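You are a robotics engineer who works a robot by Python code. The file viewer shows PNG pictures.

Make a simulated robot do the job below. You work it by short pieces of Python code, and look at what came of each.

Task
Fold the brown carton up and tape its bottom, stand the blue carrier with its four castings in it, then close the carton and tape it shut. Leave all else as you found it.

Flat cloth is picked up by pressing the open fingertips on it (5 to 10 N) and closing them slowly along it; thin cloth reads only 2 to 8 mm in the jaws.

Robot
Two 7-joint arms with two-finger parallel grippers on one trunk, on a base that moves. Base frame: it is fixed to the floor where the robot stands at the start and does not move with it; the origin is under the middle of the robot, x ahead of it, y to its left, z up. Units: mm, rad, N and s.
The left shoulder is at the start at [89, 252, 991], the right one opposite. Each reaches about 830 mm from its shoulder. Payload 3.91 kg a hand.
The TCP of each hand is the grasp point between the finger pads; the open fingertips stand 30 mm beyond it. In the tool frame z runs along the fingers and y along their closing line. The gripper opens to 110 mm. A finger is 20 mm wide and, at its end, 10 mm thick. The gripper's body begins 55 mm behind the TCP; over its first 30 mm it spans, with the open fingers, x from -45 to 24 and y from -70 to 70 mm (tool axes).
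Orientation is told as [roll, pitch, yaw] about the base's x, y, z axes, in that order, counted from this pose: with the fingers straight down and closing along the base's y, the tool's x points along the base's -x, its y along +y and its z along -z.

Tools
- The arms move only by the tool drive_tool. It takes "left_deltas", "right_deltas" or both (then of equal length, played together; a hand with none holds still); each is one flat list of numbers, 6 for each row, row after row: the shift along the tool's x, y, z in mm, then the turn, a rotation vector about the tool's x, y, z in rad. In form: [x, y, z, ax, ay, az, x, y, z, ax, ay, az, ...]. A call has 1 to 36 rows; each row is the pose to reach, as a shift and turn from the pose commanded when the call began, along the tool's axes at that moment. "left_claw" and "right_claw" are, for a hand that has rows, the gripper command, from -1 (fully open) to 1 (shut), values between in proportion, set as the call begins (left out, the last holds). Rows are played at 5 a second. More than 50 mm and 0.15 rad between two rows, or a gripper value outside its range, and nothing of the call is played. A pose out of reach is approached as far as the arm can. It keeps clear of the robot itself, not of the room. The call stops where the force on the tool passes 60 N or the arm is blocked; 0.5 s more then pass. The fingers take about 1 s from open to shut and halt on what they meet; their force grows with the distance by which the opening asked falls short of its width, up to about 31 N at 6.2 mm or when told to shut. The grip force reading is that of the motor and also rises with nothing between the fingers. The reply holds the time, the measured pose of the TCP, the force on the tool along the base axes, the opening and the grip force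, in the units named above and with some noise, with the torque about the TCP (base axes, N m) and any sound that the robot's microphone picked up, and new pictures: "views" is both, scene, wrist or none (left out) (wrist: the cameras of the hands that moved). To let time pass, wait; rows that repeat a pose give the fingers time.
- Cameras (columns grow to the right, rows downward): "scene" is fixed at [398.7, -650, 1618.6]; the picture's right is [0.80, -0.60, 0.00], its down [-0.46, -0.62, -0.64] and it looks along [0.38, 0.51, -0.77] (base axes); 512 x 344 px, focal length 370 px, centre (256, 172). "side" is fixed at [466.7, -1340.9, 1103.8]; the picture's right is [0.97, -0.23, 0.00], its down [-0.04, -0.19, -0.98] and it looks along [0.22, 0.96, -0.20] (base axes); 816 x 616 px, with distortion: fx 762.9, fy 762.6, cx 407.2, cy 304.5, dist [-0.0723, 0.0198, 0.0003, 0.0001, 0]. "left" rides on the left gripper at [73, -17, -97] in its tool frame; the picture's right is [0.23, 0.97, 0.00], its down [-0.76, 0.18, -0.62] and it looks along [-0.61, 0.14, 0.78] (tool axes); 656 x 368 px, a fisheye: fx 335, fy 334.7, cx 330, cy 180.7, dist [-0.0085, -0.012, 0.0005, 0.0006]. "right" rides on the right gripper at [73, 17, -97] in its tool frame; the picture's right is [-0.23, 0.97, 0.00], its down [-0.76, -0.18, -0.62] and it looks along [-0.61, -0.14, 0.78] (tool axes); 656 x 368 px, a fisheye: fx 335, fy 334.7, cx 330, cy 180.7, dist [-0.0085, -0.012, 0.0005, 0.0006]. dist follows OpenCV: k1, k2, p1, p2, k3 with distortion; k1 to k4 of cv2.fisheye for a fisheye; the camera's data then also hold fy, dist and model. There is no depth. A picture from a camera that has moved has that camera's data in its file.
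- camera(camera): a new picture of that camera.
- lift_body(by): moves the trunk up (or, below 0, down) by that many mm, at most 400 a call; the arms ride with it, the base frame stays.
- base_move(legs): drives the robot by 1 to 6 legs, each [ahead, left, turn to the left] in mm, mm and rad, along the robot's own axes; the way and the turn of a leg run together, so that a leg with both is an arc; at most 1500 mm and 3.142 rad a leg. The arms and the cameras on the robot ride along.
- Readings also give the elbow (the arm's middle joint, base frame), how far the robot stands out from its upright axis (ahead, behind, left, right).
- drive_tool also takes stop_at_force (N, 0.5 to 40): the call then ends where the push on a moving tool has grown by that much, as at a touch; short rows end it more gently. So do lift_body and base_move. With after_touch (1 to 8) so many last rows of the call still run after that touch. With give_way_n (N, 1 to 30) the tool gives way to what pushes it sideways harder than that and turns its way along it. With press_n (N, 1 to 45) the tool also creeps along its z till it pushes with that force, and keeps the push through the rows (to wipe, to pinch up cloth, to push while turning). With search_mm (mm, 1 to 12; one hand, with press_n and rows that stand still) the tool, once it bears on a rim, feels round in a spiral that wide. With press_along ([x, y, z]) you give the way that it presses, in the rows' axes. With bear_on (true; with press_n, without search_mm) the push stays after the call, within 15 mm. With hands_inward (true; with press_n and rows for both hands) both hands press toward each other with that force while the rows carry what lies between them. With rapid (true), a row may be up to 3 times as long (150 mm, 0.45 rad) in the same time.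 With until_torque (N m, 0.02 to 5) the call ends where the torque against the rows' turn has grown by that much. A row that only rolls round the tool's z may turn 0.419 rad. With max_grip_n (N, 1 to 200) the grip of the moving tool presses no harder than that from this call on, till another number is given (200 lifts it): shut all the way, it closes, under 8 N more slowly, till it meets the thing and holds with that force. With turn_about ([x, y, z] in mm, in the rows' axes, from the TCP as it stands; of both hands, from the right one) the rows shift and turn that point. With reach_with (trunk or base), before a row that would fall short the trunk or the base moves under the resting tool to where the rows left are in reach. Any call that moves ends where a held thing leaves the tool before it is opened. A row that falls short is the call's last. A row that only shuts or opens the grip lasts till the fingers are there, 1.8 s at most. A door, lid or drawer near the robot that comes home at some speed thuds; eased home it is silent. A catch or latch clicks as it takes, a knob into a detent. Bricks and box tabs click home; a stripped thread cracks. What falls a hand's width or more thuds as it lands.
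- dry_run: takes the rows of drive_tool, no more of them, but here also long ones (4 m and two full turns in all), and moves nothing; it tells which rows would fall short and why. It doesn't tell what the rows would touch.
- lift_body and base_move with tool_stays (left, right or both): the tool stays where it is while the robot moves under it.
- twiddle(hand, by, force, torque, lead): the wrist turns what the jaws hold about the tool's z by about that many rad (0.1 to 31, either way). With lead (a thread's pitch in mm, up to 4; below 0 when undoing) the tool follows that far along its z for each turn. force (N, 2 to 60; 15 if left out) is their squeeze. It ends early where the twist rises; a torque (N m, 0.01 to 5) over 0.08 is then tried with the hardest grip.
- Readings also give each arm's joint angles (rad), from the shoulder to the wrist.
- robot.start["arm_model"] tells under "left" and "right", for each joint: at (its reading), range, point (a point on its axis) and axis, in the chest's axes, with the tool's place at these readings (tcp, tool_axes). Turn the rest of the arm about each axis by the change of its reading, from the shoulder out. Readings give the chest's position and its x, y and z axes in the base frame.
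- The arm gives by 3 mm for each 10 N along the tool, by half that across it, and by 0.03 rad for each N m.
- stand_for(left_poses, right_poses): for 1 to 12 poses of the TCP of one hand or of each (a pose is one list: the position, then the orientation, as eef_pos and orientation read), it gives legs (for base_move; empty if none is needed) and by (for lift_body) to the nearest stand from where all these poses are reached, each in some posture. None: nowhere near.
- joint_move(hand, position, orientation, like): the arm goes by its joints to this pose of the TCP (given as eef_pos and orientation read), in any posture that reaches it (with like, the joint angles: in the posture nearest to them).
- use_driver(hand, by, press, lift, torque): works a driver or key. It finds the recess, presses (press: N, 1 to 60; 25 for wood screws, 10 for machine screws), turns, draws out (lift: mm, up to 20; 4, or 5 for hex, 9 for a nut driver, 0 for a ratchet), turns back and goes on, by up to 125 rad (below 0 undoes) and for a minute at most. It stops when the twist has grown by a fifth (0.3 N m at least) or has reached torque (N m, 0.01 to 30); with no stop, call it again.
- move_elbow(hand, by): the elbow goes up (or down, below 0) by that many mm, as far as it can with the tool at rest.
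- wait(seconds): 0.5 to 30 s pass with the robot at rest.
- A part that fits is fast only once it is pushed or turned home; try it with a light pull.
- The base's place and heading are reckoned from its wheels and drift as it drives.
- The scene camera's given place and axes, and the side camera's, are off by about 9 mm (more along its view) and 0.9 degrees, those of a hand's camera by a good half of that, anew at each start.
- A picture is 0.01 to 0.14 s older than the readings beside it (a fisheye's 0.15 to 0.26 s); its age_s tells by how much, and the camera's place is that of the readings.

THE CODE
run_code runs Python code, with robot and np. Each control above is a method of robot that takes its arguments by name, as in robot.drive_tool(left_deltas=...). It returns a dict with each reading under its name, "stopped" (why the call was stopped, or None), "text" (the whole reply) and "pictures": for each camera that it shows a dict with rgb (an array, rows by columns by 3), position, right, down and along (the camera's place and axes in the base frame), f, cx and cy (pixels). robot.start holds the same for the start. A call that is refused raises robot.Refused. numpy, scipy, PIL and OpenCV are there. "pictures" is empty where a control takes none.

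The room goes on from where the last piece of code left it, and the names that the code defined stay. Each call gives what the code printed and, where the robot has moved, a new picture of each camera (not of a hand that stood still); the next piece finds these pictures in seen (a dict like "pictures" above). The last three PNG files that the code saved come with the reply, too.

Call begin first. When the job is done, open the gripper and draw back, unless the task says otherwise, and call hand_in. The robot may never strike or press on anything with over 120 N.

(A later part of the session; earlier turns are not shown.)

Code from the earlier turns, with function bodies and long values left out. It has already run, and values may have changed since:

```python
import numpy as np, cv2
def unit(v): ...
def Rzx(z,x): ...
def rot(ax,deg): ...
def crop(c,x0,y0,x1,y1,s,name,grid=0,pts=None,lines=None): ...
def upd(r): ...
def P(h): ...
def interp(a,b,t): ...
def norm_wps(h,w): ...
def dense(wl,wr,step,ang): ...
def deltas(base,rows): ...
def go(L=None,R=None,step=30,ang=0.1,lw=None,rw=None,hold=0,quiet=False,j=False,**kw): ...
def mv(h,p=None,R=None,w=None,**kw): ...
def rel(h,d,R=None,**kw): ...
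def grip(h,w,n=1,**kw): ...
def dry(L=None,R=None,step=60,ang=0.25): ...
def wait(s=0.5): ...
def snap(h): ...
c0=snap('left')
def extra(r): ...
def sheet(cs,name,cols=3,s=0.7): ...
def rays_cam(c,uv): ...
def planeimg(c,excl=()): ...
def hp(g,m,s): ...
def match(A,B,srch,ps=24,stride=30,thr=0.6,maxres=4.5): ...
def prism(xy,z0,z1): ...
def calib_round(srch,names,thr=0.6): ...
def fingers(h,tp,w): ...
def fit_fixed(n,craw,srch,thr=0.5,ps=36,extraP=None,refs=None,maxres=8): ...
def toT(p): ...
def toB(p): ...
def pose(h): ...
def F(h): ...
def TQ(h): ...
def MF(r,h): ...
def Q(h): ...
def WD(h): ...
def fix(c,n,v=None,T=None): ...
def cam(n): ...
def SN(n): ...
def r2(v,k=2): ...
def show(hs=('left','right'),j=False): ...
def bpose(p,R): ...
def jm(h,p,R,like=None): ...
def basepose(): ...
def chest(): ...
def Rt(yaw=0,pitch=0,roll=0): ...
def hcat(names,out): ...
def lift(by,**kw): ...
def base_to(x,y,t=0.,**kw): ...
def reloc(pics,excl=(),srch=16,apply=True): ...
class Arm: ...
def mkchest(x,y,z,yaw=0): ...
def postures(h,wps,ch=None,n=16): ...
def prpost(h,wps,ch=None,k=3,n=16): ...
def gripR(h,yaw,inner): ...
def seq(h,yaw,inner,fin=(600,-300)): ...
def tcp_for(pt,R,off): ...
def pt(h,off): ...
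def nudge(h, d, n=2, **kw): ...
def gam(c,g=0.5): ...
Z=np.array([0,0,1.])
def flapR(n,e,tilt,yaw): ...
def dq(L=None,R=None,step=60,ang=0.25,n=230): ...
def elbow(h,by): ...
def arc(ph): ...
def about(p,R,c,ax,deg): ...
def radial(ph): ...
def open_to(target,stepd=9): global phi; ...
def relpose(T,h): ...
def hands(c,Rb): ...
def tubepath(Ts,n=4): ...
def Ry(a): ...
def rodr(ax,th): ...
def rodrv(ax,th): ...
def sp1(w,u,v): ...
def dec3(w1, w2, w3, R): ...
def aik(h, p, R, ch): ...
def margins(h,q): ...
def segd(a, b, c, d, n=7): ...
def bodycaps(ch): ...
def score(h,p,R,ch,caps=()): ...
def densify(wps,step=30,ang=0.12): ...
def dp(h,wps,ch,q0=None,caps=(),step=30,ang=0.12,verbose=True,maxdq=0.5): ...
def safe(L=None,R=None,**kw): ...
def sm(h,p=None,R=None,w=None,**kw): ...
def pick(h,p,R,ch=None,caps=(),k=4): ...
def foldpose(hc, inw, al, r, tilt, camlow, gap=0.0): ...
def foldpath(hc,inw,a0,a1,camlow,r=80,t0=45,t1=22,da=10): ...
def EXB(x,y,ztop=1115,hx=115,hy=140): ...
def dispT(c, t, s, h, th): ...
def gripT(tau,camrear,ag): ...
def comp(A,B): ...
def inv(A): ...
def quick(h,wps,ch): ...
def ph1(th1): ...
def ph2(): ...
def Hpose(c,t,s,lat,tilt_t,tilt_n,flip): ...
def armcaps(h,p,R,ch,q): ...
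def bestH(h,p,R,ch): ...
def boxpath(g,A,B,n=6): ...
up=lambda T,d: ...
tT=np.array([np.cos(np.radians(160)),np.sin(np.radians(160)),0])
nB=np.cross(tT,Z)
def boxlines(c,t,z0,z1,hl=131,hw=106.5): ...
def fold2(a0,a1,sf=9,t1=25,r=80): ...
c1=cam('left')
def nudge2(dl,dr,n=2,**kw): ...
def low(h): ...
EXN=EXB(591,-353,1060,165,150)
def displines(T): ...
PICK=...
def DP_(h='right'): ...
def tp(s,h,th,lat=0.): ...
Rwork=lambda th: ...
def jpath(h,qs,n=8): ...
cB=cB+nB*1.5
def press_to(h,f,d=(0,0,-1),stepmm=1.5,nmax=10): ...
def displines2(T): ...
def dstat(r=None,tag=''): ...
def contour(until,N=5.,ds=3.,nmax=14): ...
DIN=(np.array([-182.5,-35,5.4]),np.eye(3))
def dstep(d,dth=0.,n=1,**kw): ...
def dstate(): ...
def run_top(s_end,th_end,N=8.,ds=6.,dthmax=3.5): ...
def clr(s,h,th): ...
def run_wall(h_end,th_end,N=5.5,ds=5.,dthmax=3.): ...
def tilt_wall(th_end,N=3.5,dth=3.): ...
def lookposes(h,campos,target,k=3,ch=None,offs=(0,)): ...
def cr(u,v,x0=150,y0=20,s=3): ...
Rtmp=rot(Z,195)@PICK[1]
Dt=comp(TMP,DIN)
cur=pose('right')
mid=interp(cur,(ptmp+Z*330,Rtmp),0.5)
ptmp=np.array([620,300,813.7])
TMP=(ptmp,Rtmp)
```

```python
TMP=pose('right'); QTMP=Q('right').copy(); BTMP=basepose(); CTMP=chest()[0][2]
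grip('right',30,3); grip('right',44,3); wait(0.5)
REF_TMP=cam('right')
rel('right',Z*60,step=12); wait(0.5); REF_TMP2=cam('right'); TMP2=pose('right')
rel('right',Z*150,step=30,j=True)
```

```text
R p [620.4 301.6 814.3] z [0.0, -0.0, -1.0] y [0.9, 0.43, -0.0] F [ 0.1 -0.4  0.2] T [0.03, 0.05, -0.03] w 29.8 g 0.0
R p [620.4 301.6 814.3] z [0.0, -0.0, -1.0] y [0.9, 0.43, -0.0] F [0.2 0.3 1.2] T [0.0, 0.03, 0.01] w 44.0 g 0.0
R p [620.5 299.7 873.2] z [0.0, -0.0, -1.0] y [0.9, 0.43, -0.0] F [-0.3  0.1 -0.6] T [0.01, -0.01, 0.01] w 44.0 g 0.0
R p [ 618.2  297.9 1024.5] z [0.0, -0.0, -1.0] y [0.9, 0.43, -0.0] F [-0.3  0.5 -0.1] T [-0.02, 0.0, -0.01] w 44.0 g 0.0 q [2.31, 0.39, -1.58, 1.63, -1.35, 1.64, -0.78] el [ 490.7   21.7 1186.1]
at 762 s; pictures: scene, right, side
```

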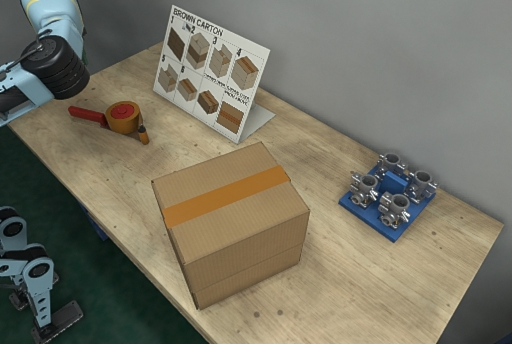

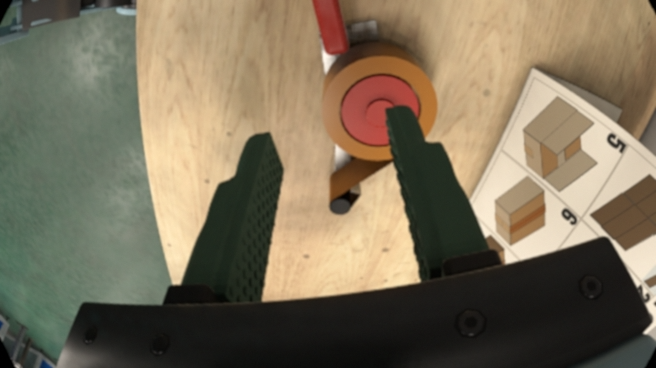

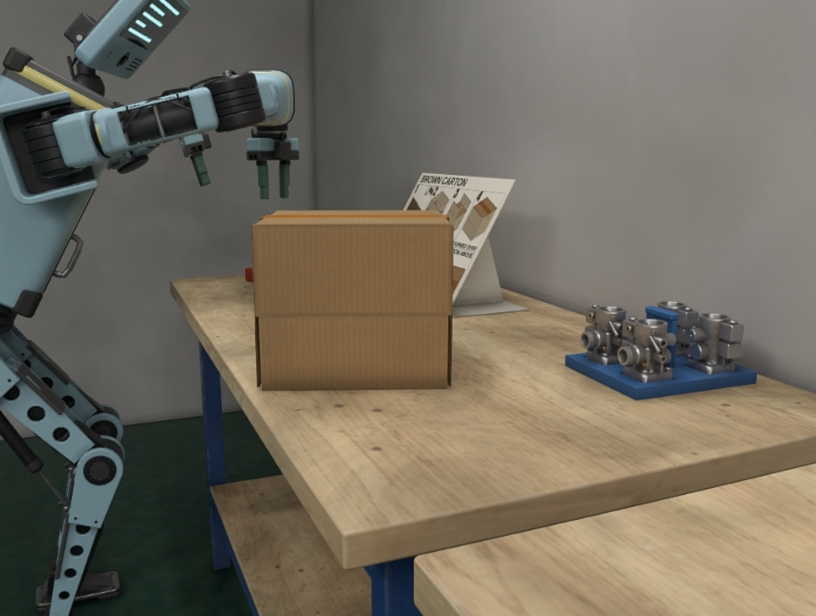

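```python
print(ph1())
cB1,tT1,nB1=cB.copy(),tT.copy(),nB.copy()
def flipposes(c0,t,gap,ang,sgn,cam0):
    # both TCP poses; c0 axis centre, ang: how far turned (deg), sgn: sense about n, cam0: tool x at the start
    n=np.cross(t,Z); Qr=rot(n,sgn*ang); out=[]
    for s in (1,-1):
        out.append((c0+s*n*(107.5+30+gap),Qr@Rzx(-s*n,cam0)))
    return out
c0=np.r_[cB[:2],902.]; c1=np.r_[cB[:2]+[0,50],884.]
def flipwps(sgn,cam0):
    W=[flipposes(c0+Z*150,tT,50,0,sgn,cam0),flipposes(c0,tT,25,0,sgn,cam0),flipposes(c0,tT,0,0,sgn,cam0)]+[flipposes(c0+Z*90,tT,0,a,sgn,cam0) for a in (0,45,90,135,180)]+[flipposes(c1,tT,0,180,sgn,cam0),flipposes(c1,tT,40,180,sgn,cam0),flipposes(c1+Z*200,tT,50,180,sgn,cam0)]
    return [w[0] for w in W],[w[1] for w in W]
for yaw,d in ((-20,470),(-20,420),(-10,450)):
  for z in (1120,1180):
    b=cB[:2]+[0,20]-d*np.array([np.cos(np.radians(yaw)),np.sin(np.radians(yaw))]); ch=mkchest(b[0],b[1],z,yaw)
    for sgn in (1,-1):
        L,R_=flipwps(sgn,-Z)
        print(yaw,d,z,b.round(0),sgn,'%.2f %.2f'%(dp('left',L,ch,verbose=False,step=60,ang=0.3)[0],dp('right',R_,ch,verbose=False,step=60,ang=0.3)[0]))
```

```text
Traceback (most recent call last):
  File "code134", line 1, in <module>
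    print(ph1())
          ~~~^^
TypeError: ph1() missing 1 required positional argument: 'th1'
at 762 s; pictures: none, as the robot has not moved
```

```python
print(ph1(122))
cB1,tT1,nB1=cB.copy(),tT.copy(),nB.copy()
def flipposes(c0,t,gap,ang,sgn,cam0):
    n=np.cross(t,Z); Qr=rot(n,sgn*ang); out=[]
    for s in (1,-1):
        out.append((c0+s*n*(107.5+30+gap),Qr@Rzx(-s*n,cam0)))
    return out
c0=np.r_[cB[:2],902.]; c1=np.r_[cB[:2]+[0,50],884.]
def flipwps(sgn,cam0):
    W=[flipposes(c0+Z*150,tT,50,0,sgn,cam0),flipposes(c0,tT,25,0,sgn,cam0),flipposes(c0,tT,0,0,sgn,cam0)]+[flipposes(c0+Z*90,tT,0,a,sgn,cam0) for a in (0,45,90,135,180)]+[flipposes(c1,tT,0,180,sgn,cam0),flipposes(c1,tT,40,180,sgn,cam0),flipposes(c1+Z*200,tT,50,180,sgn,cam0)]
    return [w[0] for w in W],[w[1] for w in W]
for yaw,d in ((-20,470),(-20,420),(-10,450)):
  for z in (1120,1180):
    b=cB[:2]+[0,20]-d*np.array([np.cos(np.radians(yaw)),np.sin(np.radians(yaw))]); ch=mkchest(b[0],b[1],z,yaw)
    for sgn in (1,-1):
        L,R_=flipwps(sgn,-Z)
        print(yaw,d,z,b.round(0),sgn,'%.2f %.2f'%(dp('left',L,ch,verbose=False,step=60,ang=0.3)[0],dp('right',R_,ch,verbose=False,step=60,ang=0.3)[0]))
```

```text
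[(-165, -50, 122), (-144, -50, 122), (-140, 10, 122), (-100, 12, 95), (-10, 12, 90)]
-20 470 1120 [ 150. -170.] 1 0.35 0.54
-20 470 1120 [ 150. -170.] -1 0.61 0.54
-20 470 1180 [ 150. -170.] 1 0.50 0.63
-20 470 1180 [ 150. -170.] -1 0.70 0.63
-20 420 1120 [ 197. -187.] 1 0.35 0.35
-20 420 1120 [ 197. -187.] -1 0.43 0.35
-20 420 1180 [ 197. -187.] 1 0.50 0.44
-20 420 1180 [ 197. -187.] -1 0.51 0.44
-10 450 1120 [ 148. -253.] 1 0.35 0.24
-10 450 1120 [ 148. -253.] -1 0.77 0.24
-10 450 1180 [ 148. -253.] 1 0.48 0.32
-10 450 1180 [ 148. -253.] -1 0.69 0.32
at 762 s; pictures: none, as the robot has not moved
```

```python
ch=mkchest(131,-163,1180,-20); L,R_=flipwps(-1,-Z)
vL,pL=dp('left',L,ch,verbose=2,step=60,ang=0.3); vR,pR=dp('right',R_,ch,verbose=2,step=60,ang=0.3)
lift(62)
Rr=Rzx([0.25,0.1,-0.96],[-1,0,0])
sm('right',np.array([520,130,1150.]),Rr,step=30,j=True)
show('left',True)
```

```text
left margin 0.78
     [1.71, 1.03, -1.58, 1.69, 0.01, 0.91, 1.3] [ 540.  244. 1122.]
     [1.44, 0.83, -1.61, 1.42, 0.03, 0.98, 1.0] [ 546.  195. 1048.]
     [1.45, 0.79, -1.62, 1.44, 0.04, 0.93, 0.99] [ 550.  183. 1045.]
     [1.64, 0.9, -1.66, 1.64, 0.07, 0.83, 1.13] [ 556.  207. 1096.]
     [1.48, 0.89, -1.43, 1.64, -0.12, 0.83, 0.49] [ 546.  211. 1068.]
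     [1.26, 0.85, -1.12, 1.64, -0.39, 0.87, -0.1] [ 528.  208. 1027.]
     [1.09, 0.77, -0.84, 1.64, -0.63, 0.95, -0.71] [510. 197. 989.]
     [1.04, 0.73, -0.76, 1.64, -0.71, 0.98, -1.44] [503. 191. 976.]
     [1.0, 0.8, -0.97, 1.43, -0.46, 1.09, -1.85] [491. 210. 976.]
     [1.03, 0.87, -1.01, 1.37, -0.38, 1.17, -1.91] [493. 226. 992.]
     [1.35, 1.11, -1.03, 1.73, -0.27, 1.03, -1.55] [ 506.  275. 1086.]
right margin 0.71
     [1.73, 1.09, -1.61, 1.64, 0.02, 1.02, 1.29] [ 166. -743. 1129.]
     [1.44, 0.89, -1.61, 1.38, 0.03, 1.08, 1.0] [ 204. -712. 1054.]
     [1.45, 0.85, -1.63, 1.41, 0.04, 1.02, 0.99] [ 214. -707. 1052.]
     [1.66, 0.96, -1.68, 1.61, 0.08, 0.92, 1.12] [ 200. -729. 1103.]
     [1.4, 0.95, -1.32, 1.61, -0.18, 0.93, 0.53] [ 186. -722. 1063.]
     [1.18, 0.89, -0.99, 1.61, -0.42, 0.98, -0.07] [ 176. -707. 1023.]
     [1.07, 0.83, -0.81, 1.61, -0.58, 1.03, -0.74] [ 173. -693.  997.]
     [0.94, 0.72, -0.56, 1.61, -0.78, 1.13, -1.39] [ 173. -667.  962.]
     [0.88, 0.62, -0.74, 1.47, -0.75, 1.06, -1.67] [ 176. -637.  932.]
     [0.89, 0.71, -0.76, 1.44, -0.66, 1.12, -1.73] [ 164. -656.  947.]
     [1.23, 0.97, -0.86, 1.8, -0.48, 0.92, -1.38] [ 163. -722. 1048.]
chest [ 152.4  377.9 1182. ] pitch 22.7 travel [-435.0, 79.0] out [565.0, 280.0, 619.0, 407.0]
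R p [ 519.3  128.7 1151.9] z [0.25, 0.1, -0.96] y [-0.01, 0.99, 0.11] F [-0.1 -0.3  0.1] T [0.0, 0.01, -0.01] w 44.0 g 0.0 q [2.16, 1.02, -1.2, 2.19, -1.38, 1.74, -1.95] el [ 354.3 -148.7 1218. ]
L p [ 508.9  655.8 1101.8] z [0.25, -0.11, -0.96] y [0.03, 0.99, -0.11] F [-0.3  0.1  0.2] T [-0.03, 0.0, -0.02] w 50.1 g 0.0 q [1.55, 1.11, -0.64, 2.33, 1.61, -1.89, 1.12] el [ 344.5  912.8 1124.9]
at 766 s; pictures: scene, right, left, side
```

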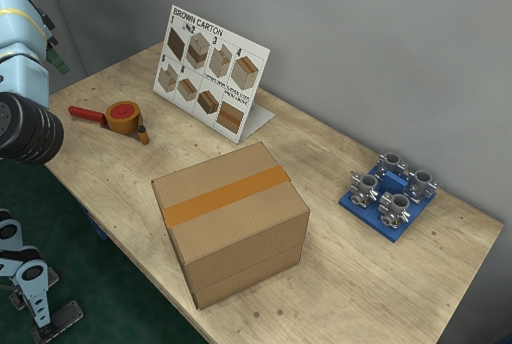

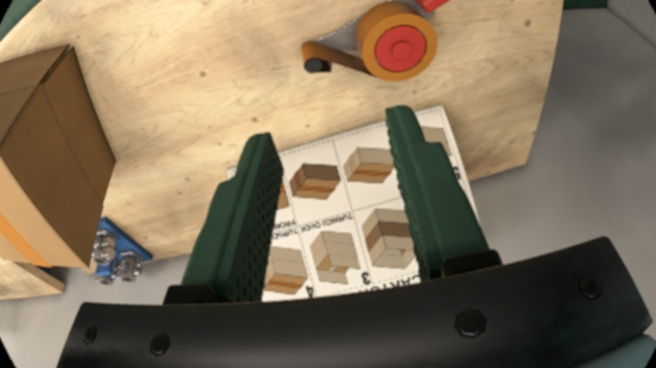

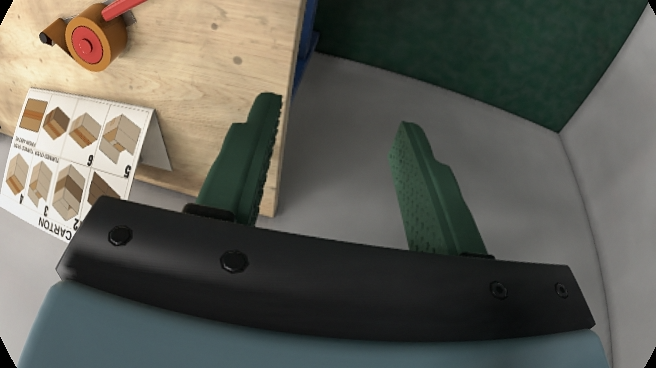

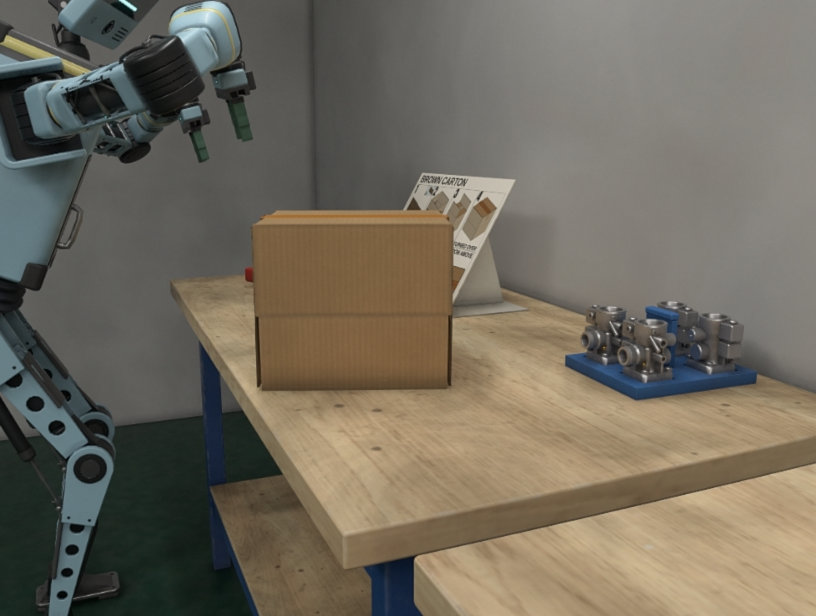

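```python
base_to(125,-163,np.radians(-20))
wait(0.5)
EXD=[prism([(520,90),(780,90),(780,440),(520,440)],780,845)]
cl,crr=cam('left'),cam('right'); reloc([cl,crr],EXN+EXD,srch=24); print(basepose())
cl,crr=cam('left'),cam('right')
crop(cl,0,0,656,368,2,'a.png',lines=boxlines(cB,tT,779.5,1006.5)); crop(crr,0,0,656,368,2,'b.png',lines=boxlines(cB,tT,779.5,1006.5))
```

```text
base [129.89, -166.292, -0.332] out [437.0, 280.0, 617.0, 594.0]
reloc n 262 inl 0.92 shift [-0.3 -4. ] yaw deg 0.11 at [ 805.5 -393.1] spread [187.9 452.8]
(np.float64(129.14924577234058), np.float64(-171.05071875548995), np.float64(-0.33023710474504087))
at 773 s; pictures: scene, right, left, side, a.png, b.png
```

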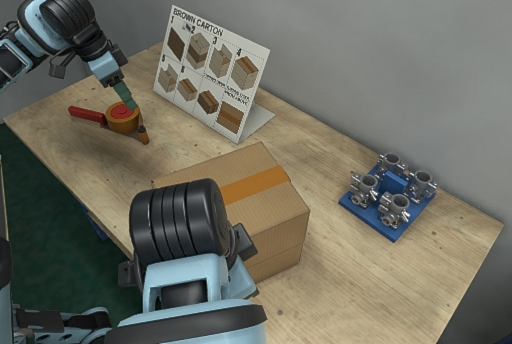

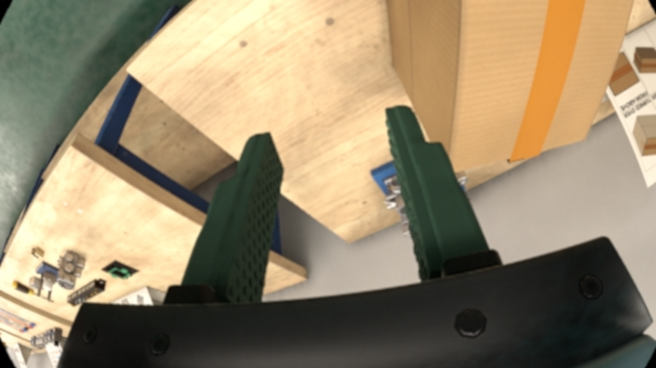

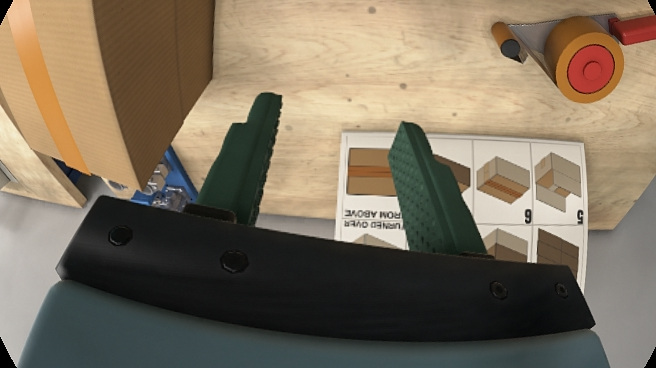

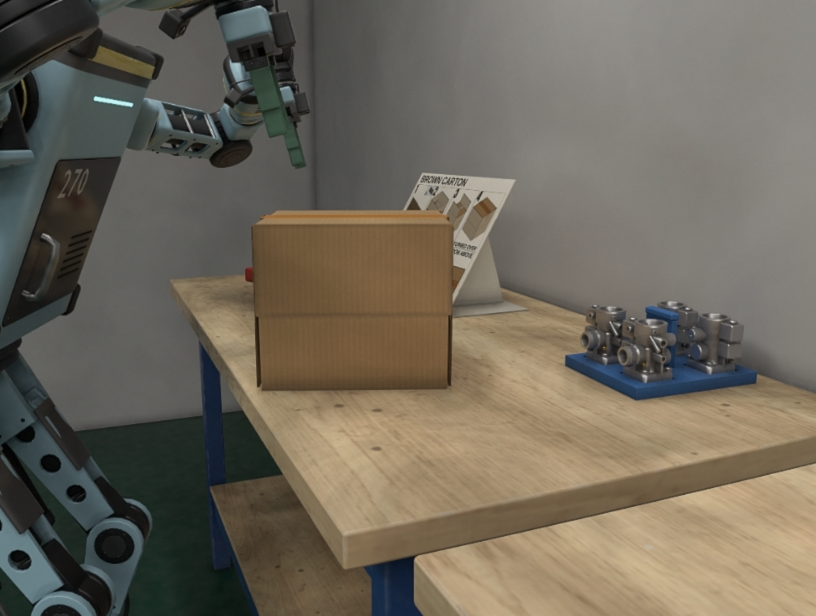

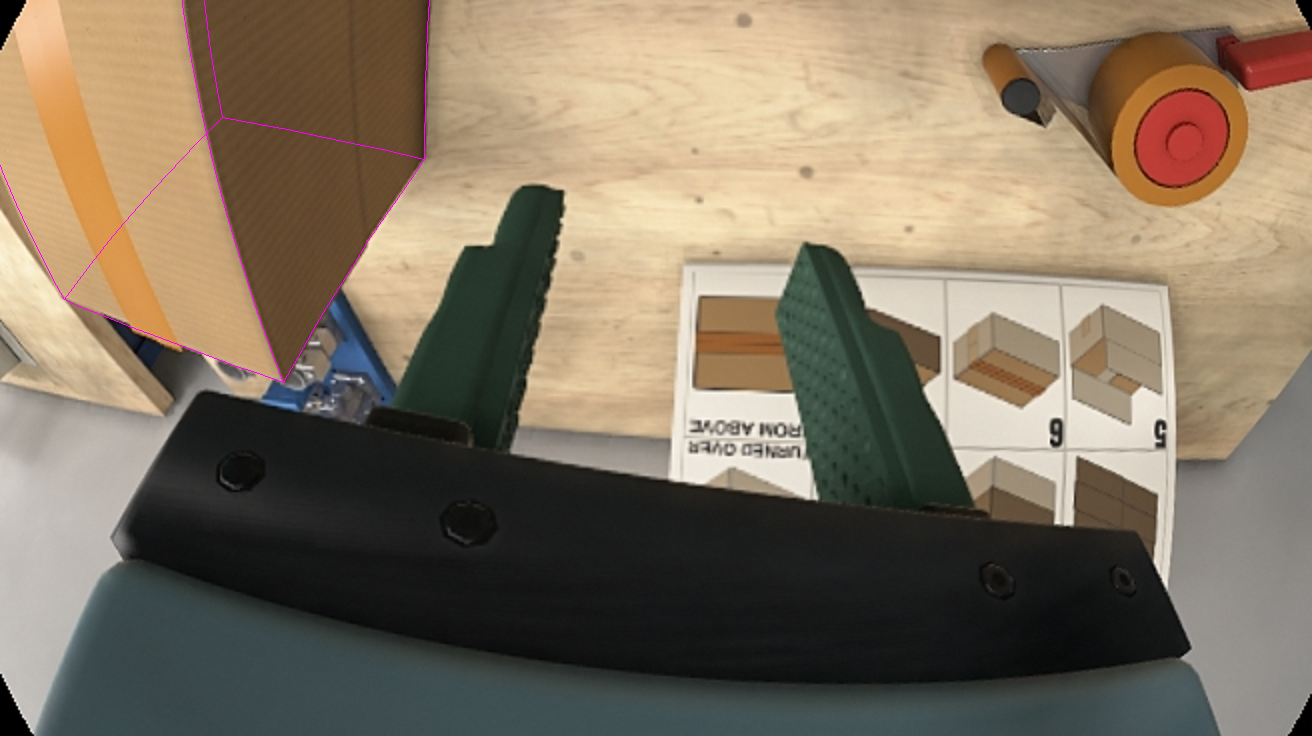

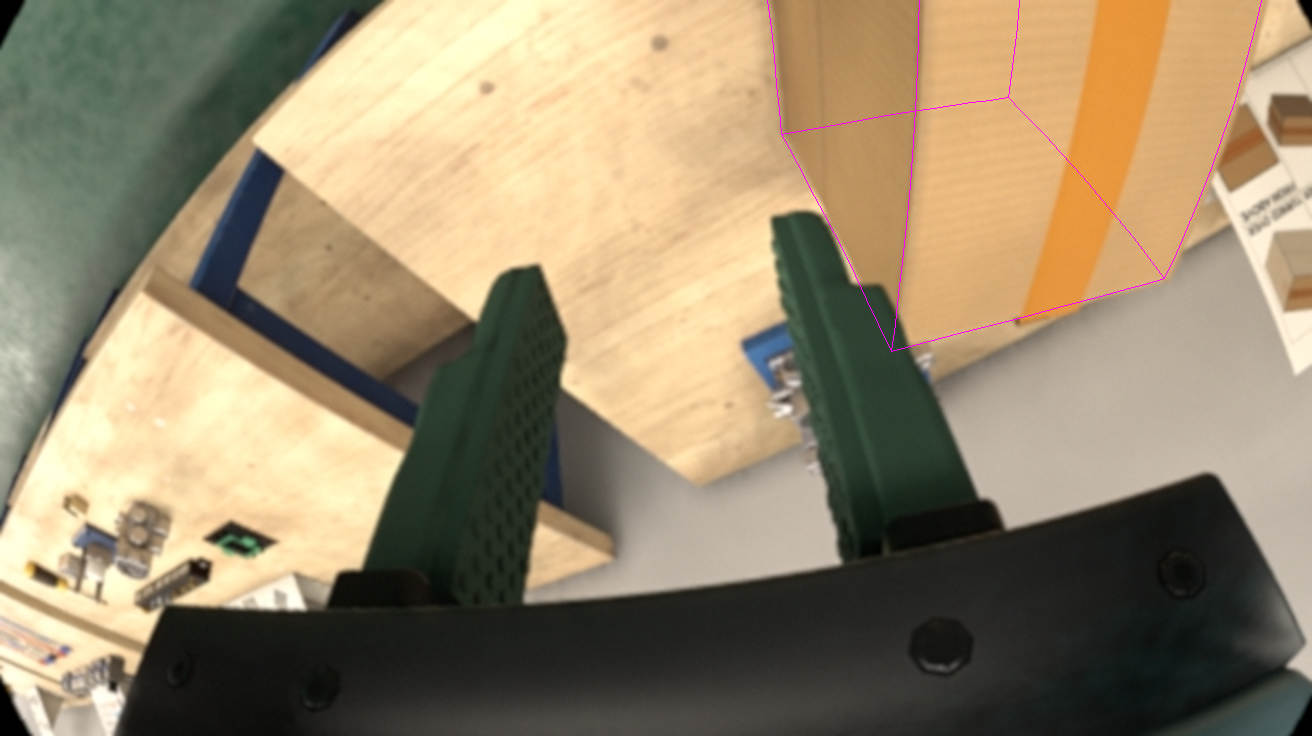

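```python
TL,TR=flipposes(c0+Z*300,tT,100,0,-1,-Z)
safe(L=(P('left')+[0,0,100],None),R=(P('right')+[0,0,50],None))
jm('left',TL[0],TL[1],like=[1.9,1.15,-1.55,1.8,0,0.9,1.45])
jm('right',TR[0],TR[1],like=[1.9,1.2,-1.55,1.8,0,1.0,1.45])
```

```text
L p [ 586.8  -28.1 1200.5] z [0.21, -0.18, -0.96] y [0.33, 0.94, -0.11] F [0.1 0.8 0.1] T [-0.02, -0.03, -0.01] w 50.1 g 0.2
R p [ 435.9 -530.8 1201.3] z [0.27, 0.02, -0.96] y [0.3, 0.95, 0.11] F [-0.1 -0.2  0.7] T [-0.01, 0.0, -0.02] w 44.0 g 0.2
<string>:35: UserWarning: Gimbal lock detected. Setting third angle to zero since it is not possible to uniquely determine all angles.
L p [ 673.3 -127.4 1200.8] z [-0.34, -0.94, -0.0] y [0.94, -0.34, 0.0] F [ 0.6  0.3 -0.1] T [0.01, 0.02, 0.0] w 50.1 g 0.1 q [2.3, 1.12, -1.85, 1.67, 0.14, 1.06, 1.55] el [ 517.9  264.5 1204.6]
R p [ 510.8 -573.6 1201.9] z [0.34, 0.94, -0.0] y [-0.94, 0.34, -0.0] F [-0.1  0.5 -0.4] T [-0.01, 0.01, 0.02] w 44.0 g 0.1 q [2.13, 1.2, -1.69, 1.65, 0.04, 1.11, 1.6] el [ 136.2 -758.  1195.2]
at 784 s; pictures: scene, right, left, side
```

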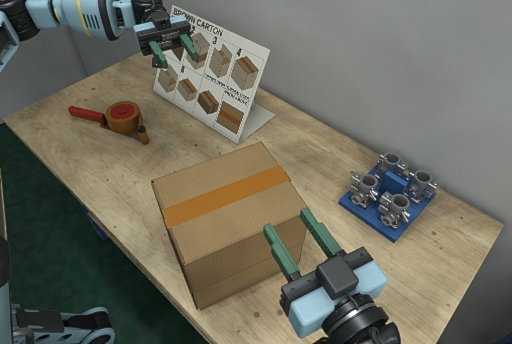

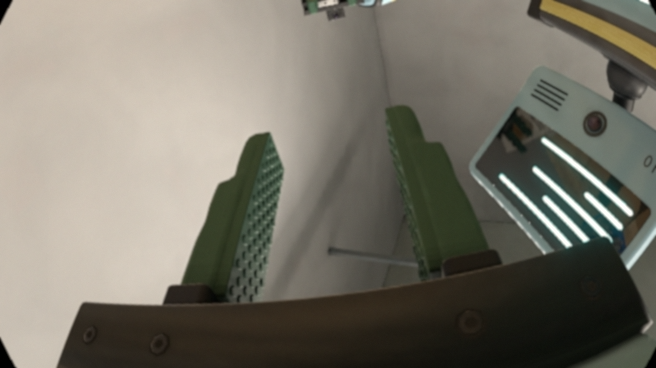

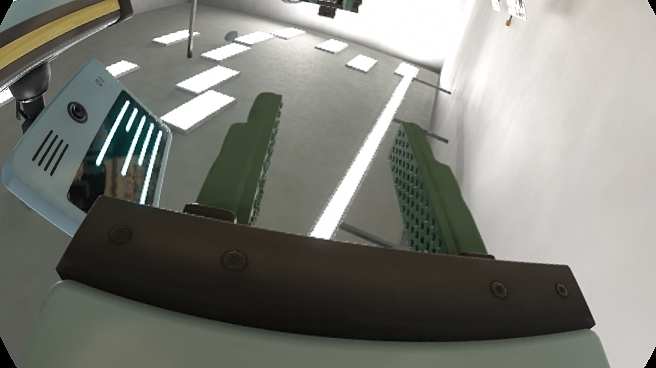

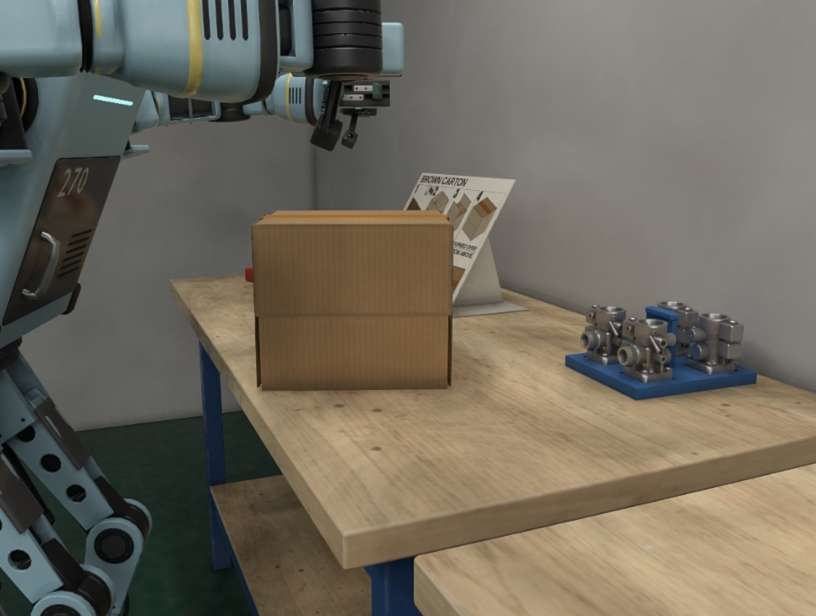

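```python
A_=flipposes(c0+Z*200,tT,35,0,-1,-Z); B_p=flipposes(c0+Z*35,tT,20,0,-1,-Z)
safe(L=[A_[0],B_p[0]],R=[A_[1],B_p[1]],lw=100,rw=100,step=22,j=True)
```

```text
L p [ 645.6 -204.6  935.7] z [-0.34, -0.94, -0.0] y [0.94, -0.34, 0.0] F [-0.1 -0.9  0.1] T [0.03, 0.01, -0.01] w 99.7 g 0.1 q [1.66, 0.84, -1.83, 1.49, 0.2, 0.96, 0.95] el [ 550.7  192.4 1089.2]
R p [ 537.7 -498.7  937.1] z [0.34, 0.94, 0.0] y [-0.94, 0.34, 0.01] F [-0.  -0.1  0.5] T [-0.01, 0.04, 0.0] w 100.4 g 0.0 q [1.59, 0.94, -1.73, 1.51, 0.12, 1.0, 0.99] el [ 203.8 -730.1 1083.5]
at 788 s; pictures: scene, right, left, side
```

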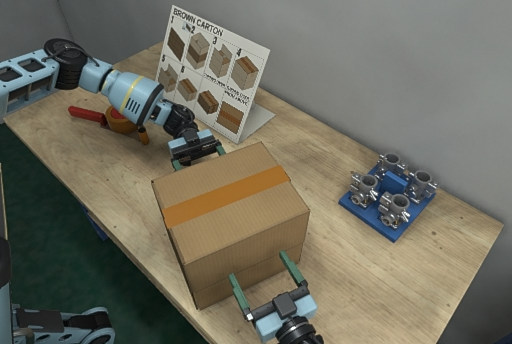

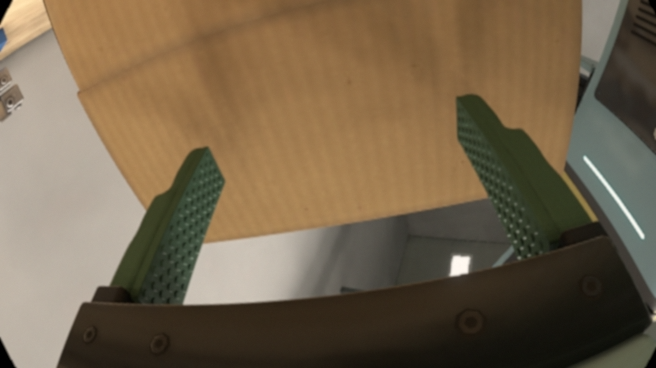

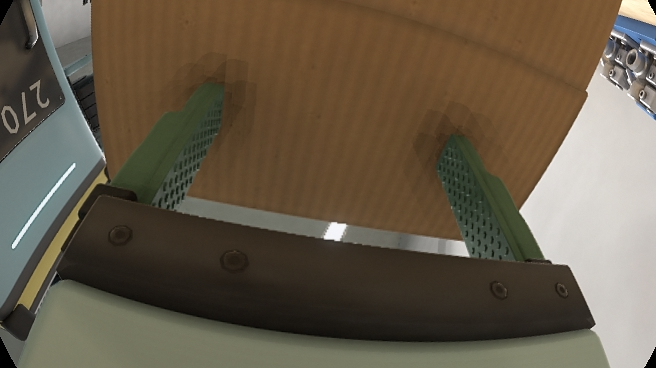

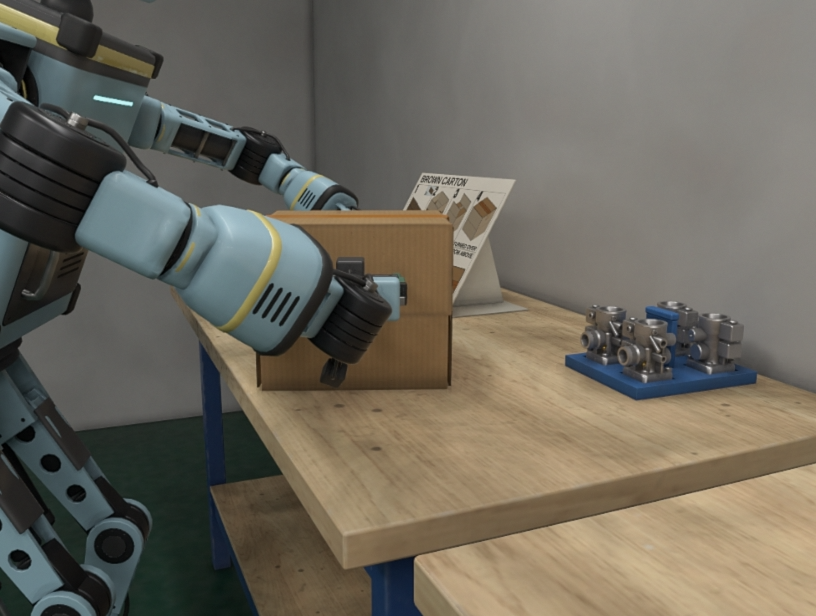

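```python
c0=np.r_[cB[:2],904.]
A_=flipposes(c0,tT,6,0,-1,-Z)
r=safe(L=A_[0],R=A_[1],step=5,stop_at_force=5)
A_=flipposes(c0,tT,-6,0,-1,-Z)
r=go(L=A_[0],R=A_[1],step=1,stop_at_force=4)
def sq(tag=''):
    rr=wait(0.6); fl,fr=MF(rr,'left'),MF(rr,'right'); n=unit(P('left')-P('right'))
    print(tag,'gap %.1f'%np.linalg.norm(P('left')-P('right')),'mid',(P('left')+P('right'))/2,'L',fl,'R',fr,'sq %.1f %.1f'%(fl@n,-fr@n),'sumz %.1f'%(fl[2]+fr[2]),'TL',TQ('left'),'TR',TQ('right')); return (fl@n-fr@n)/2
sq()
```

```text
L p [ 639.2 -215.4  905.1] z [-0.34, -0.94, 0.0] y [0.94, -0.34, -0.0] F [ 0.5 -0.1  0.3] T [0.03, -0.0, 0.04] w 99.7 g 0.1
R p [ 541.6 -485.9  904.2] z [0.35, 0.94, 0.0] y [-0.94, 0.35, -0.0] F [ 0.2 -0.6  0.3] T [0.01, 0.03, -0.02] w 100.4 g 0.1
  >> stopped in row 10 (left hand): the force on the tool changed by as much as was asked; the commanded pose now lies on the row's line, as far along as the tool got
L p [ 638.7 -220.9  906.4] z [-0.34, -0.94, 0.0] y [0.94, -0.34, -0.0] F [-0.7  0.3  0.3] T [-0.0, -0.03, -0.04] w 99.7 g 0.2
R p [ 544.7 -480.7  903.8] z [0.35, 0.94, 0.0] y [-0.94, 0.35, -0.0] F [ 0.1 -1.6 -0.6] T [-0.03, 0.02, 0.05] w 100.4 g 0.0
 gap 276.4 mid [ 591.7 -350.8  905.1] L [ 0.1  0.6 -0.1] R [-0.  -0.9 -0.2] sq 0.6 0.8 sumz -0.3 TL [ 0. -0. -0.] TR [-0. -0.  0.]
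at 793 s; pictures: scene, right, left, side
```

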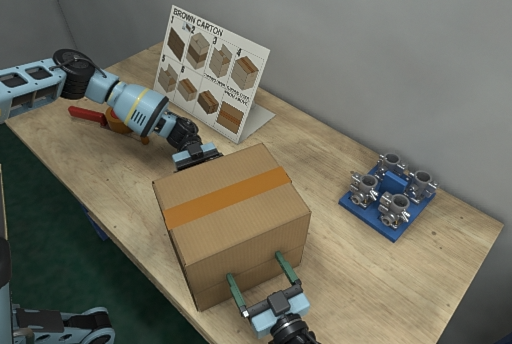

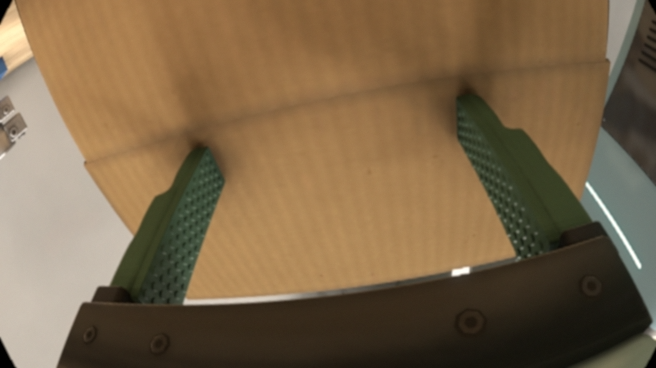

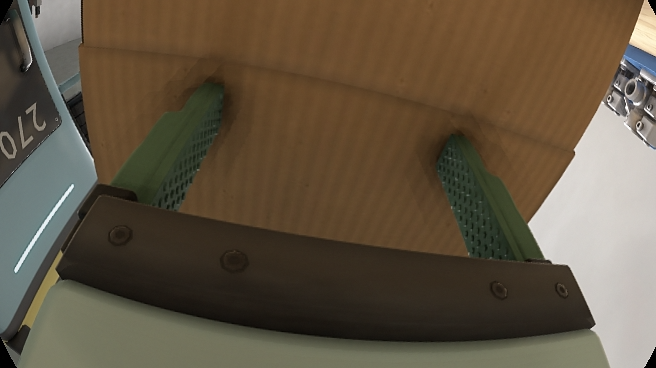

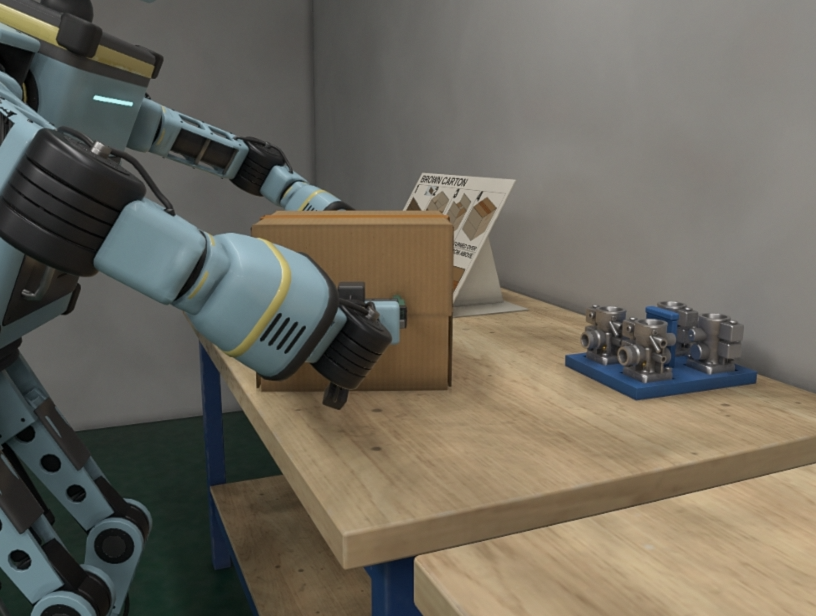

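```python
for k in range(6):
    nudge2(-nB*0.8,nB*0.8,1); s_=sq()
    if s_>11: break
nudge2(Z*15,Z*15,4); sq('lifted')
```

```text
gap 276.1 mid [ 591.7 -350.7  905.1] L [ 1.2  2.  -0.2] R [-1.5 -2.   0.3] sq 2.3 2.4 sumz 0.1 TL [ 0. -0. -0.] TR [ 0.  -0.   0.1]
 gap 278.1 mid [ 591.  -351.3  904.9] L [1.4 3.5 0. ] R [-1.2 -3.1 -0.9] sq 3.8 3.4 sumz -0.9 TL [ 0.  0. -0.] TR [-0.  -0.   0.1]
 gap 278.0 mid [ 591.  -351.4  904.7] L [1.6 4.7 0.6] R [-2.1 -5.2 -0.4] sq 5.0 5.6 sumz 0.1 TL [-0.   0.  -0.1] TR [-0.  -0.   0.1]
 gap 278.1 mid [ 591.  -351.6  904.6] L [2.8 5.7 1. ] R [-2.3 -5.2 -0.5] sq 6.3 5.7 sumz 0.5 TL [ 0.  -0.  -0.1] TR [ 0.  -0.   0.1]
 gap 279.1 mid [ 591.6 -351.4  904.4] L [2.6 9.3 1.3] R [-3.9 -9.1  0.4] sq 9.6 9.8 sumz 1.7 TL [ 0.   0.  -0.1] TR [0.1 0.  0.1]
 gap 279.1 mid [ 591.6 -351.3  904.4] L [ 3.1 10.8  1.6] R [ -3.1 -10.1   0.2] sq 11.2 10.5 sumz 1.9 TL [ 0.   0.  -0.2] TR [ 0.  -0.   0.1]
lifted gap 277.9 mid [ 591.1 -350.7  918.9] L [ 3.7 10.5 -0.7] R [ -3.8 -10.   -0.6] sq 11.1 10.7 sumz -1.2 TL [ 0.  -0.  -0.1] TR [-0.   0.   0.2]
at 801 s; pictures: scene, right, left, side
```

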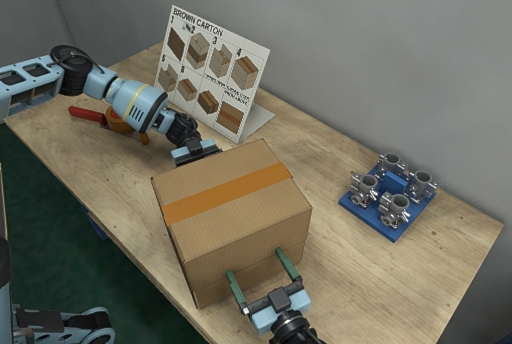

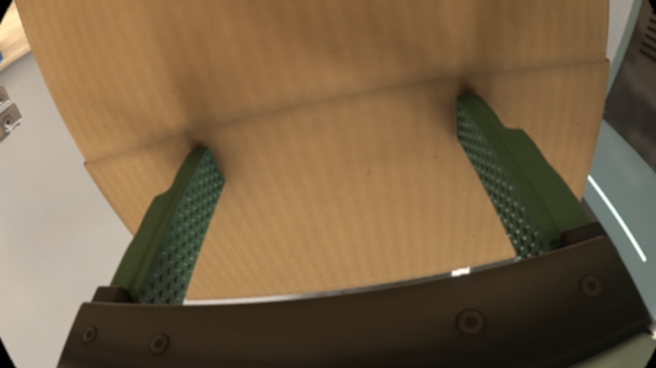

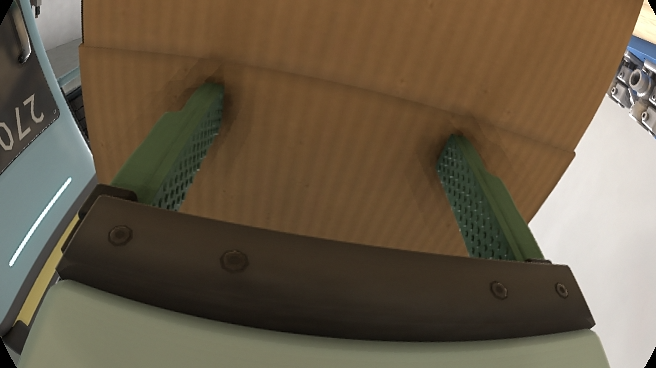

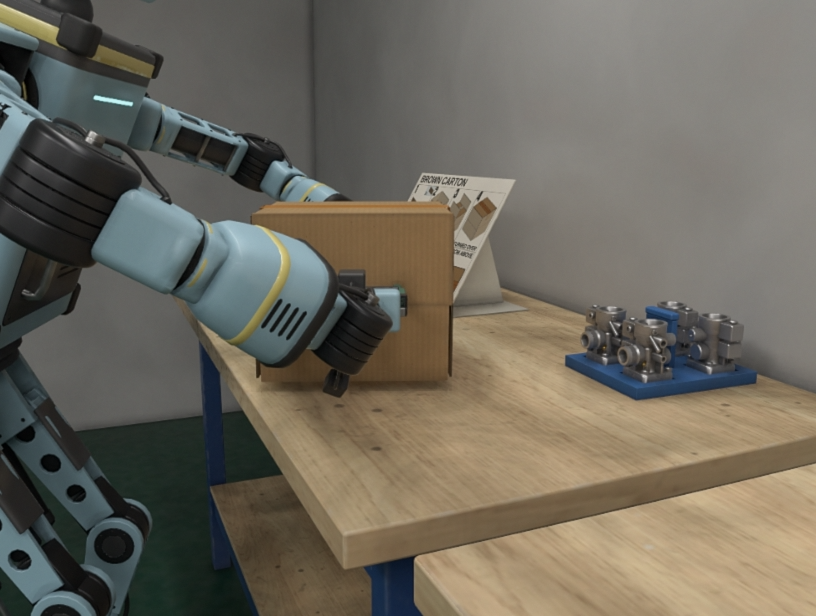

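```python
def reg(N=12.,tag=''):
    s_=sq(tag)
    if abs(s_-N)>2.5:
        d=float(np.clip((N-s_)*0.3,-1.2,1.2)); upd(robot.drive_tool(left_deltas=[0,0,d,0,0,0],right_deltas=[0,0,d,0,0,0])); s_=sq('  reg')
    return s_
def roll2(deg,n):
    a=np.radians(deg); L=[];R_=[]
    for k in range(1,n+1): L+=[0,0,0,0,0,a*k/n]; R_+=[0,0,0,0,0,-a*k/n]
    r=upd(robot.drive_tool(left_deltas=[float(x) for x in L],right_deltas=[float(x) for x in R_])); e=extra(r)
    if e: print('  >>',e)
    return r
nudge2(Z*40,Z*40,6); reg(); nudge2(Z*38,Z*38,6); reg()
for k in range(3):
    r=roll2(30,8); s_=reg(tag='%d'%(30*k+30))
    if r['stopped'] or s_<5: break
show(j=True)
```

```text
gap 276.8 mid [ 591.9 -351.7  959.2] L [ 3.1  9.3 -0.3] R [-3.4 -8.9 -1.1] sq 9.8 9.5 sumz -1.4 TL [ 0.   0.  -0.1] TR [ 0.  -0.   0.2]
 gap 276.5 mid [ 592.2 -350.7  996.9] L [ 3.8  9.8 -1. ] R [-4.1 -9.8 -0.9] sq 10.5 10.6 sumz -1.9 TL [ 0.  -0.1 -0.1] TR [-0.   0.   0.3]
30 gap 276.5 mid [ 592.2 -350.6  996.9] L [ 3.   8.9 -1.3] R [-2.8 -8.3 -0.4] sq 9.4 8.8 sumz -1.7 TL [ 0.1 -0.1 -0.1] TR [0.  0.1 0.1]
  reg gap 277.4 mid [ 593.1 -351.3  997.3] L [ 4.3 11.3 -0.9] R [ -4.1 -10.8  -0.4] sq 12.1 11.5 sumz -1.3 TL [ 0.1 -0.1 -0.1] TR [0.  0.1 0.1]
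60 gap 276.3 mid [ 592.2 -351.7  998. ] L [ 3.8 11.1 -1.8] R [ -3.5 -11.   -0.2] sq 11.7 11.5 sumz -2.1 TL [ 0.  -0.  -0.1] TR [ 0.1 -0.   0. ]
90 gap 276.4 mid [ 592.5 -351.2  998. ] L [ 4.4 12.1 -2.4] R [ -4.4 -12.2   0.5] sq 12.9 13.0 sumz -1.9 TL [ 0.  -0.1  0. ] TR [ 0.3 -0.1  0.1]
L p [ 638.6 -220.9  998.2] z [-0.34, -0.94, -0.01] y [0.0, -0.01, 1.0] F [ 3.6 11.7 -2.2] T [0.05, -0.11, 0.0] w 99.7 g 0.0 q [1.49, 0.89, -1.41, 1.63, -0.14, 0.85, -0.26] el [ 538.1  209.2 1069.5]
R p [ 546.4 -481.5  997.9] z [0.35, 0.94, 0.01] y [0.0, 0.0, -1.0] F [ -4.2 -12.3   0.4] T [0.33, -0.06, 0.07] w 100.4 g 0.1 q [1.4, 0.96, -1.31, 1.64, -0.17, 0.9, -0.25] el [ 186.3 -730.2 1065.2]
at 815 s; pictures: scene, right, left, side
```

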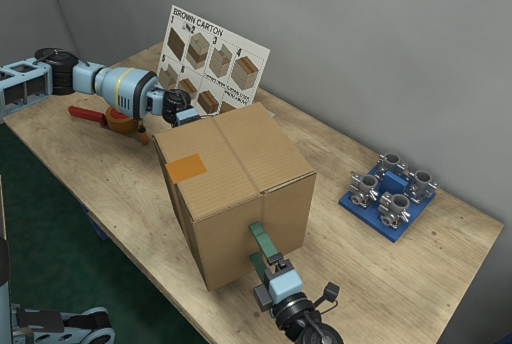

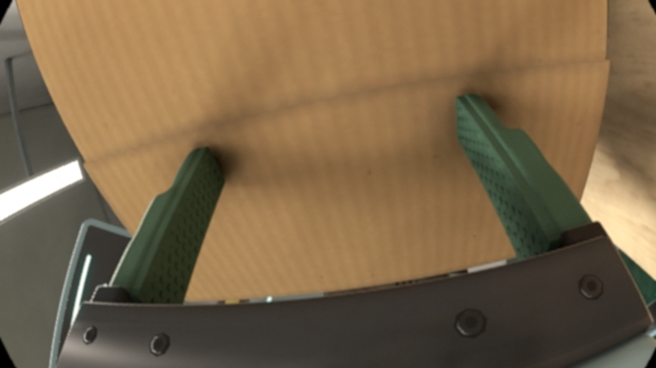

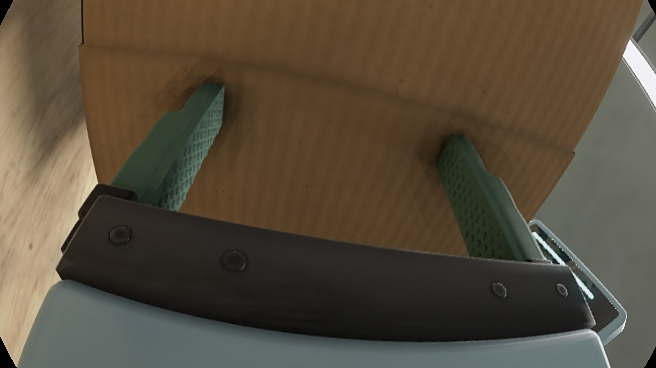

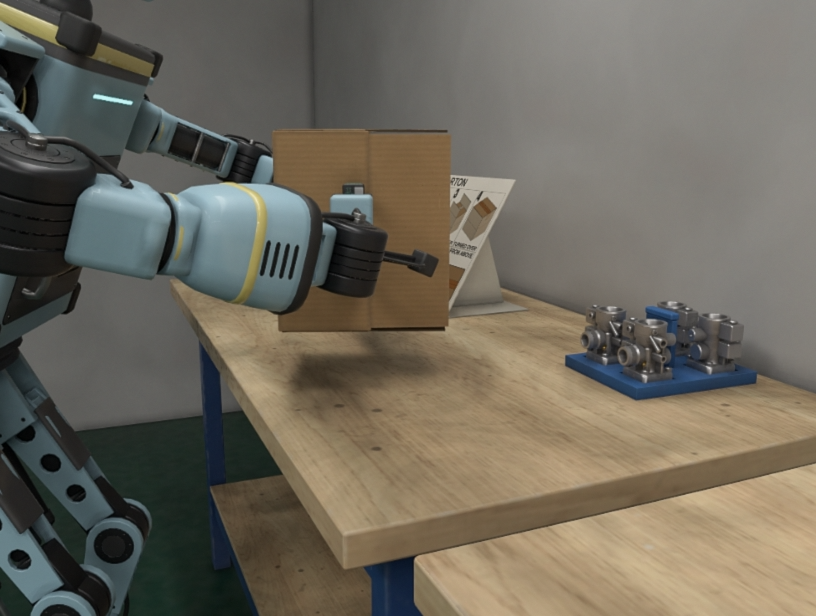

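```python
for k in range(3):
    r=roll2(30,8); s_=reg(tag='%d'%(30*k+120))
    if r['stopped'] or s_<5: break
show(j=True)
_c,_t,_n=cB.copy(),tT.copy(),nB.copy()
for ang in (160,170):
  for cx in (590,620):
    cB=np.array([cx,-300,908.5]); tT=np.array([np.cos(np.radians(ang)),np.sin(np.radians(ang)),0]); nB=np.cross(tT,Z)
    w1=[tp(*w) for w in ph1(122)+[(18,12,90)]]; w2=[tp(*w) for w in [(18,10,90),(75,10,68),(120,10,28),(140,-10,28),(140,-70,20),(140,-70,50)]]
    for z in (1236,1190,1140):
        b1=max((round(float(dp('right',w1,mkchest(x,y,z),verbose=False,step=60,ang=0.3)[0]),2),x,y) for x in (170,) for y in (-180,-240,-300))
        b2=max((round(float(dp('right',w2,mkchest(x,y,z),verbose=False,step=60,ang=0.3)[0]),2),x,y) for x in (0,50) for y in (-380,-455))
        print(ang,cx,z,b1,b2)
cB,tT,nB=_c,_t,_n
```

```text
120 gap 278.6 mid [ 592.  -350.3  996.2] L [ 5.  11.3 -2.9] R [ -4.9 -12.    0.7] sq 12.2 12.9 sumz -2.2 TL [ 0.  -0.  -0.1] TR [ 0.4 -0.2  0.2]
150 gap 276.6 mid [ 592.8 -351.9  995.8] L [ 5.6 11.9 -2.1] R [ -5.7 -11.6   0.5] sq 13.1 12.8 sumz -1.6 TL [ 0.1 -0.   0. ] TR [ 0.2 -0.2  0.4]
180 gap 275.8 mid [ 592.  -351.4  996.4] L [ 6.2 13.  -1.6] R [ -6.3 -12.7  -0.1] sq 14.4 14.1 sumz -1.7 TL [ 0.1 -0.   0.1] TR [ 0.1 -0.1  0.4]
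L p [ 639.8 -222.   996.4] z [-0.34, -0.94, -0.01] y [-0.94, 0.34, 0.01] F [ 5.9 12.7 -1.6] T [0.13, -0.03, 0.08] w 99.7 g 0.4 q [1.23, 0.83, -1.03, 1.63, -0.47, 0.91, -1.58] el [ 514.3  202.7 1018.7]
R p [ 544.1 -480.7  996.4] z [0.33, 0.94, 0.0] y [0.94, -0.33, 0.0] F [ -6.1 -12.5  -0.4] T [0.07, -0.08, 0.4] w 100.6 g 0.2 q [1.16, 0.9, -0.95, 1.64, -0.45, 0.96, -1.61] el [ 178.  -712.8 1016.9]
160 590 1236 (0.28, 170, -300) (0.5, 0, -380)
160 590 1190 (0.27, 170, -180) (0.38, 0, -455)
160 590 1140 (0.19, 170, -180) (0.34, 0, -455)
160 620 1236 (-9.0, 170, -180) (0.57, 0, -380)
160 620 1190 (0.38, 170, -300) (0.44, 0, -380)
160 620 1140 (0.3, 170, -300) (0.38, 0, -455)
170 590 1236 (-9.0, 170, -180) (0.5, 0, -455)
170 590 1190 (-9.0, 170, -180) (0.47, 0, -455)
170 590 1140 (0.31, 170, -180) (0.36, 0, -455)
170 620 1236 (-9.0, 170, -180) (0.55, 50, -455)
170 620 1190 (-9.0, 170, -180) (0.49, 0, -455)
170 620 1140 (-9.0, 170, -180) (0.43, 0, -455)
at 823 s; pictures: scene, right, left, side
```

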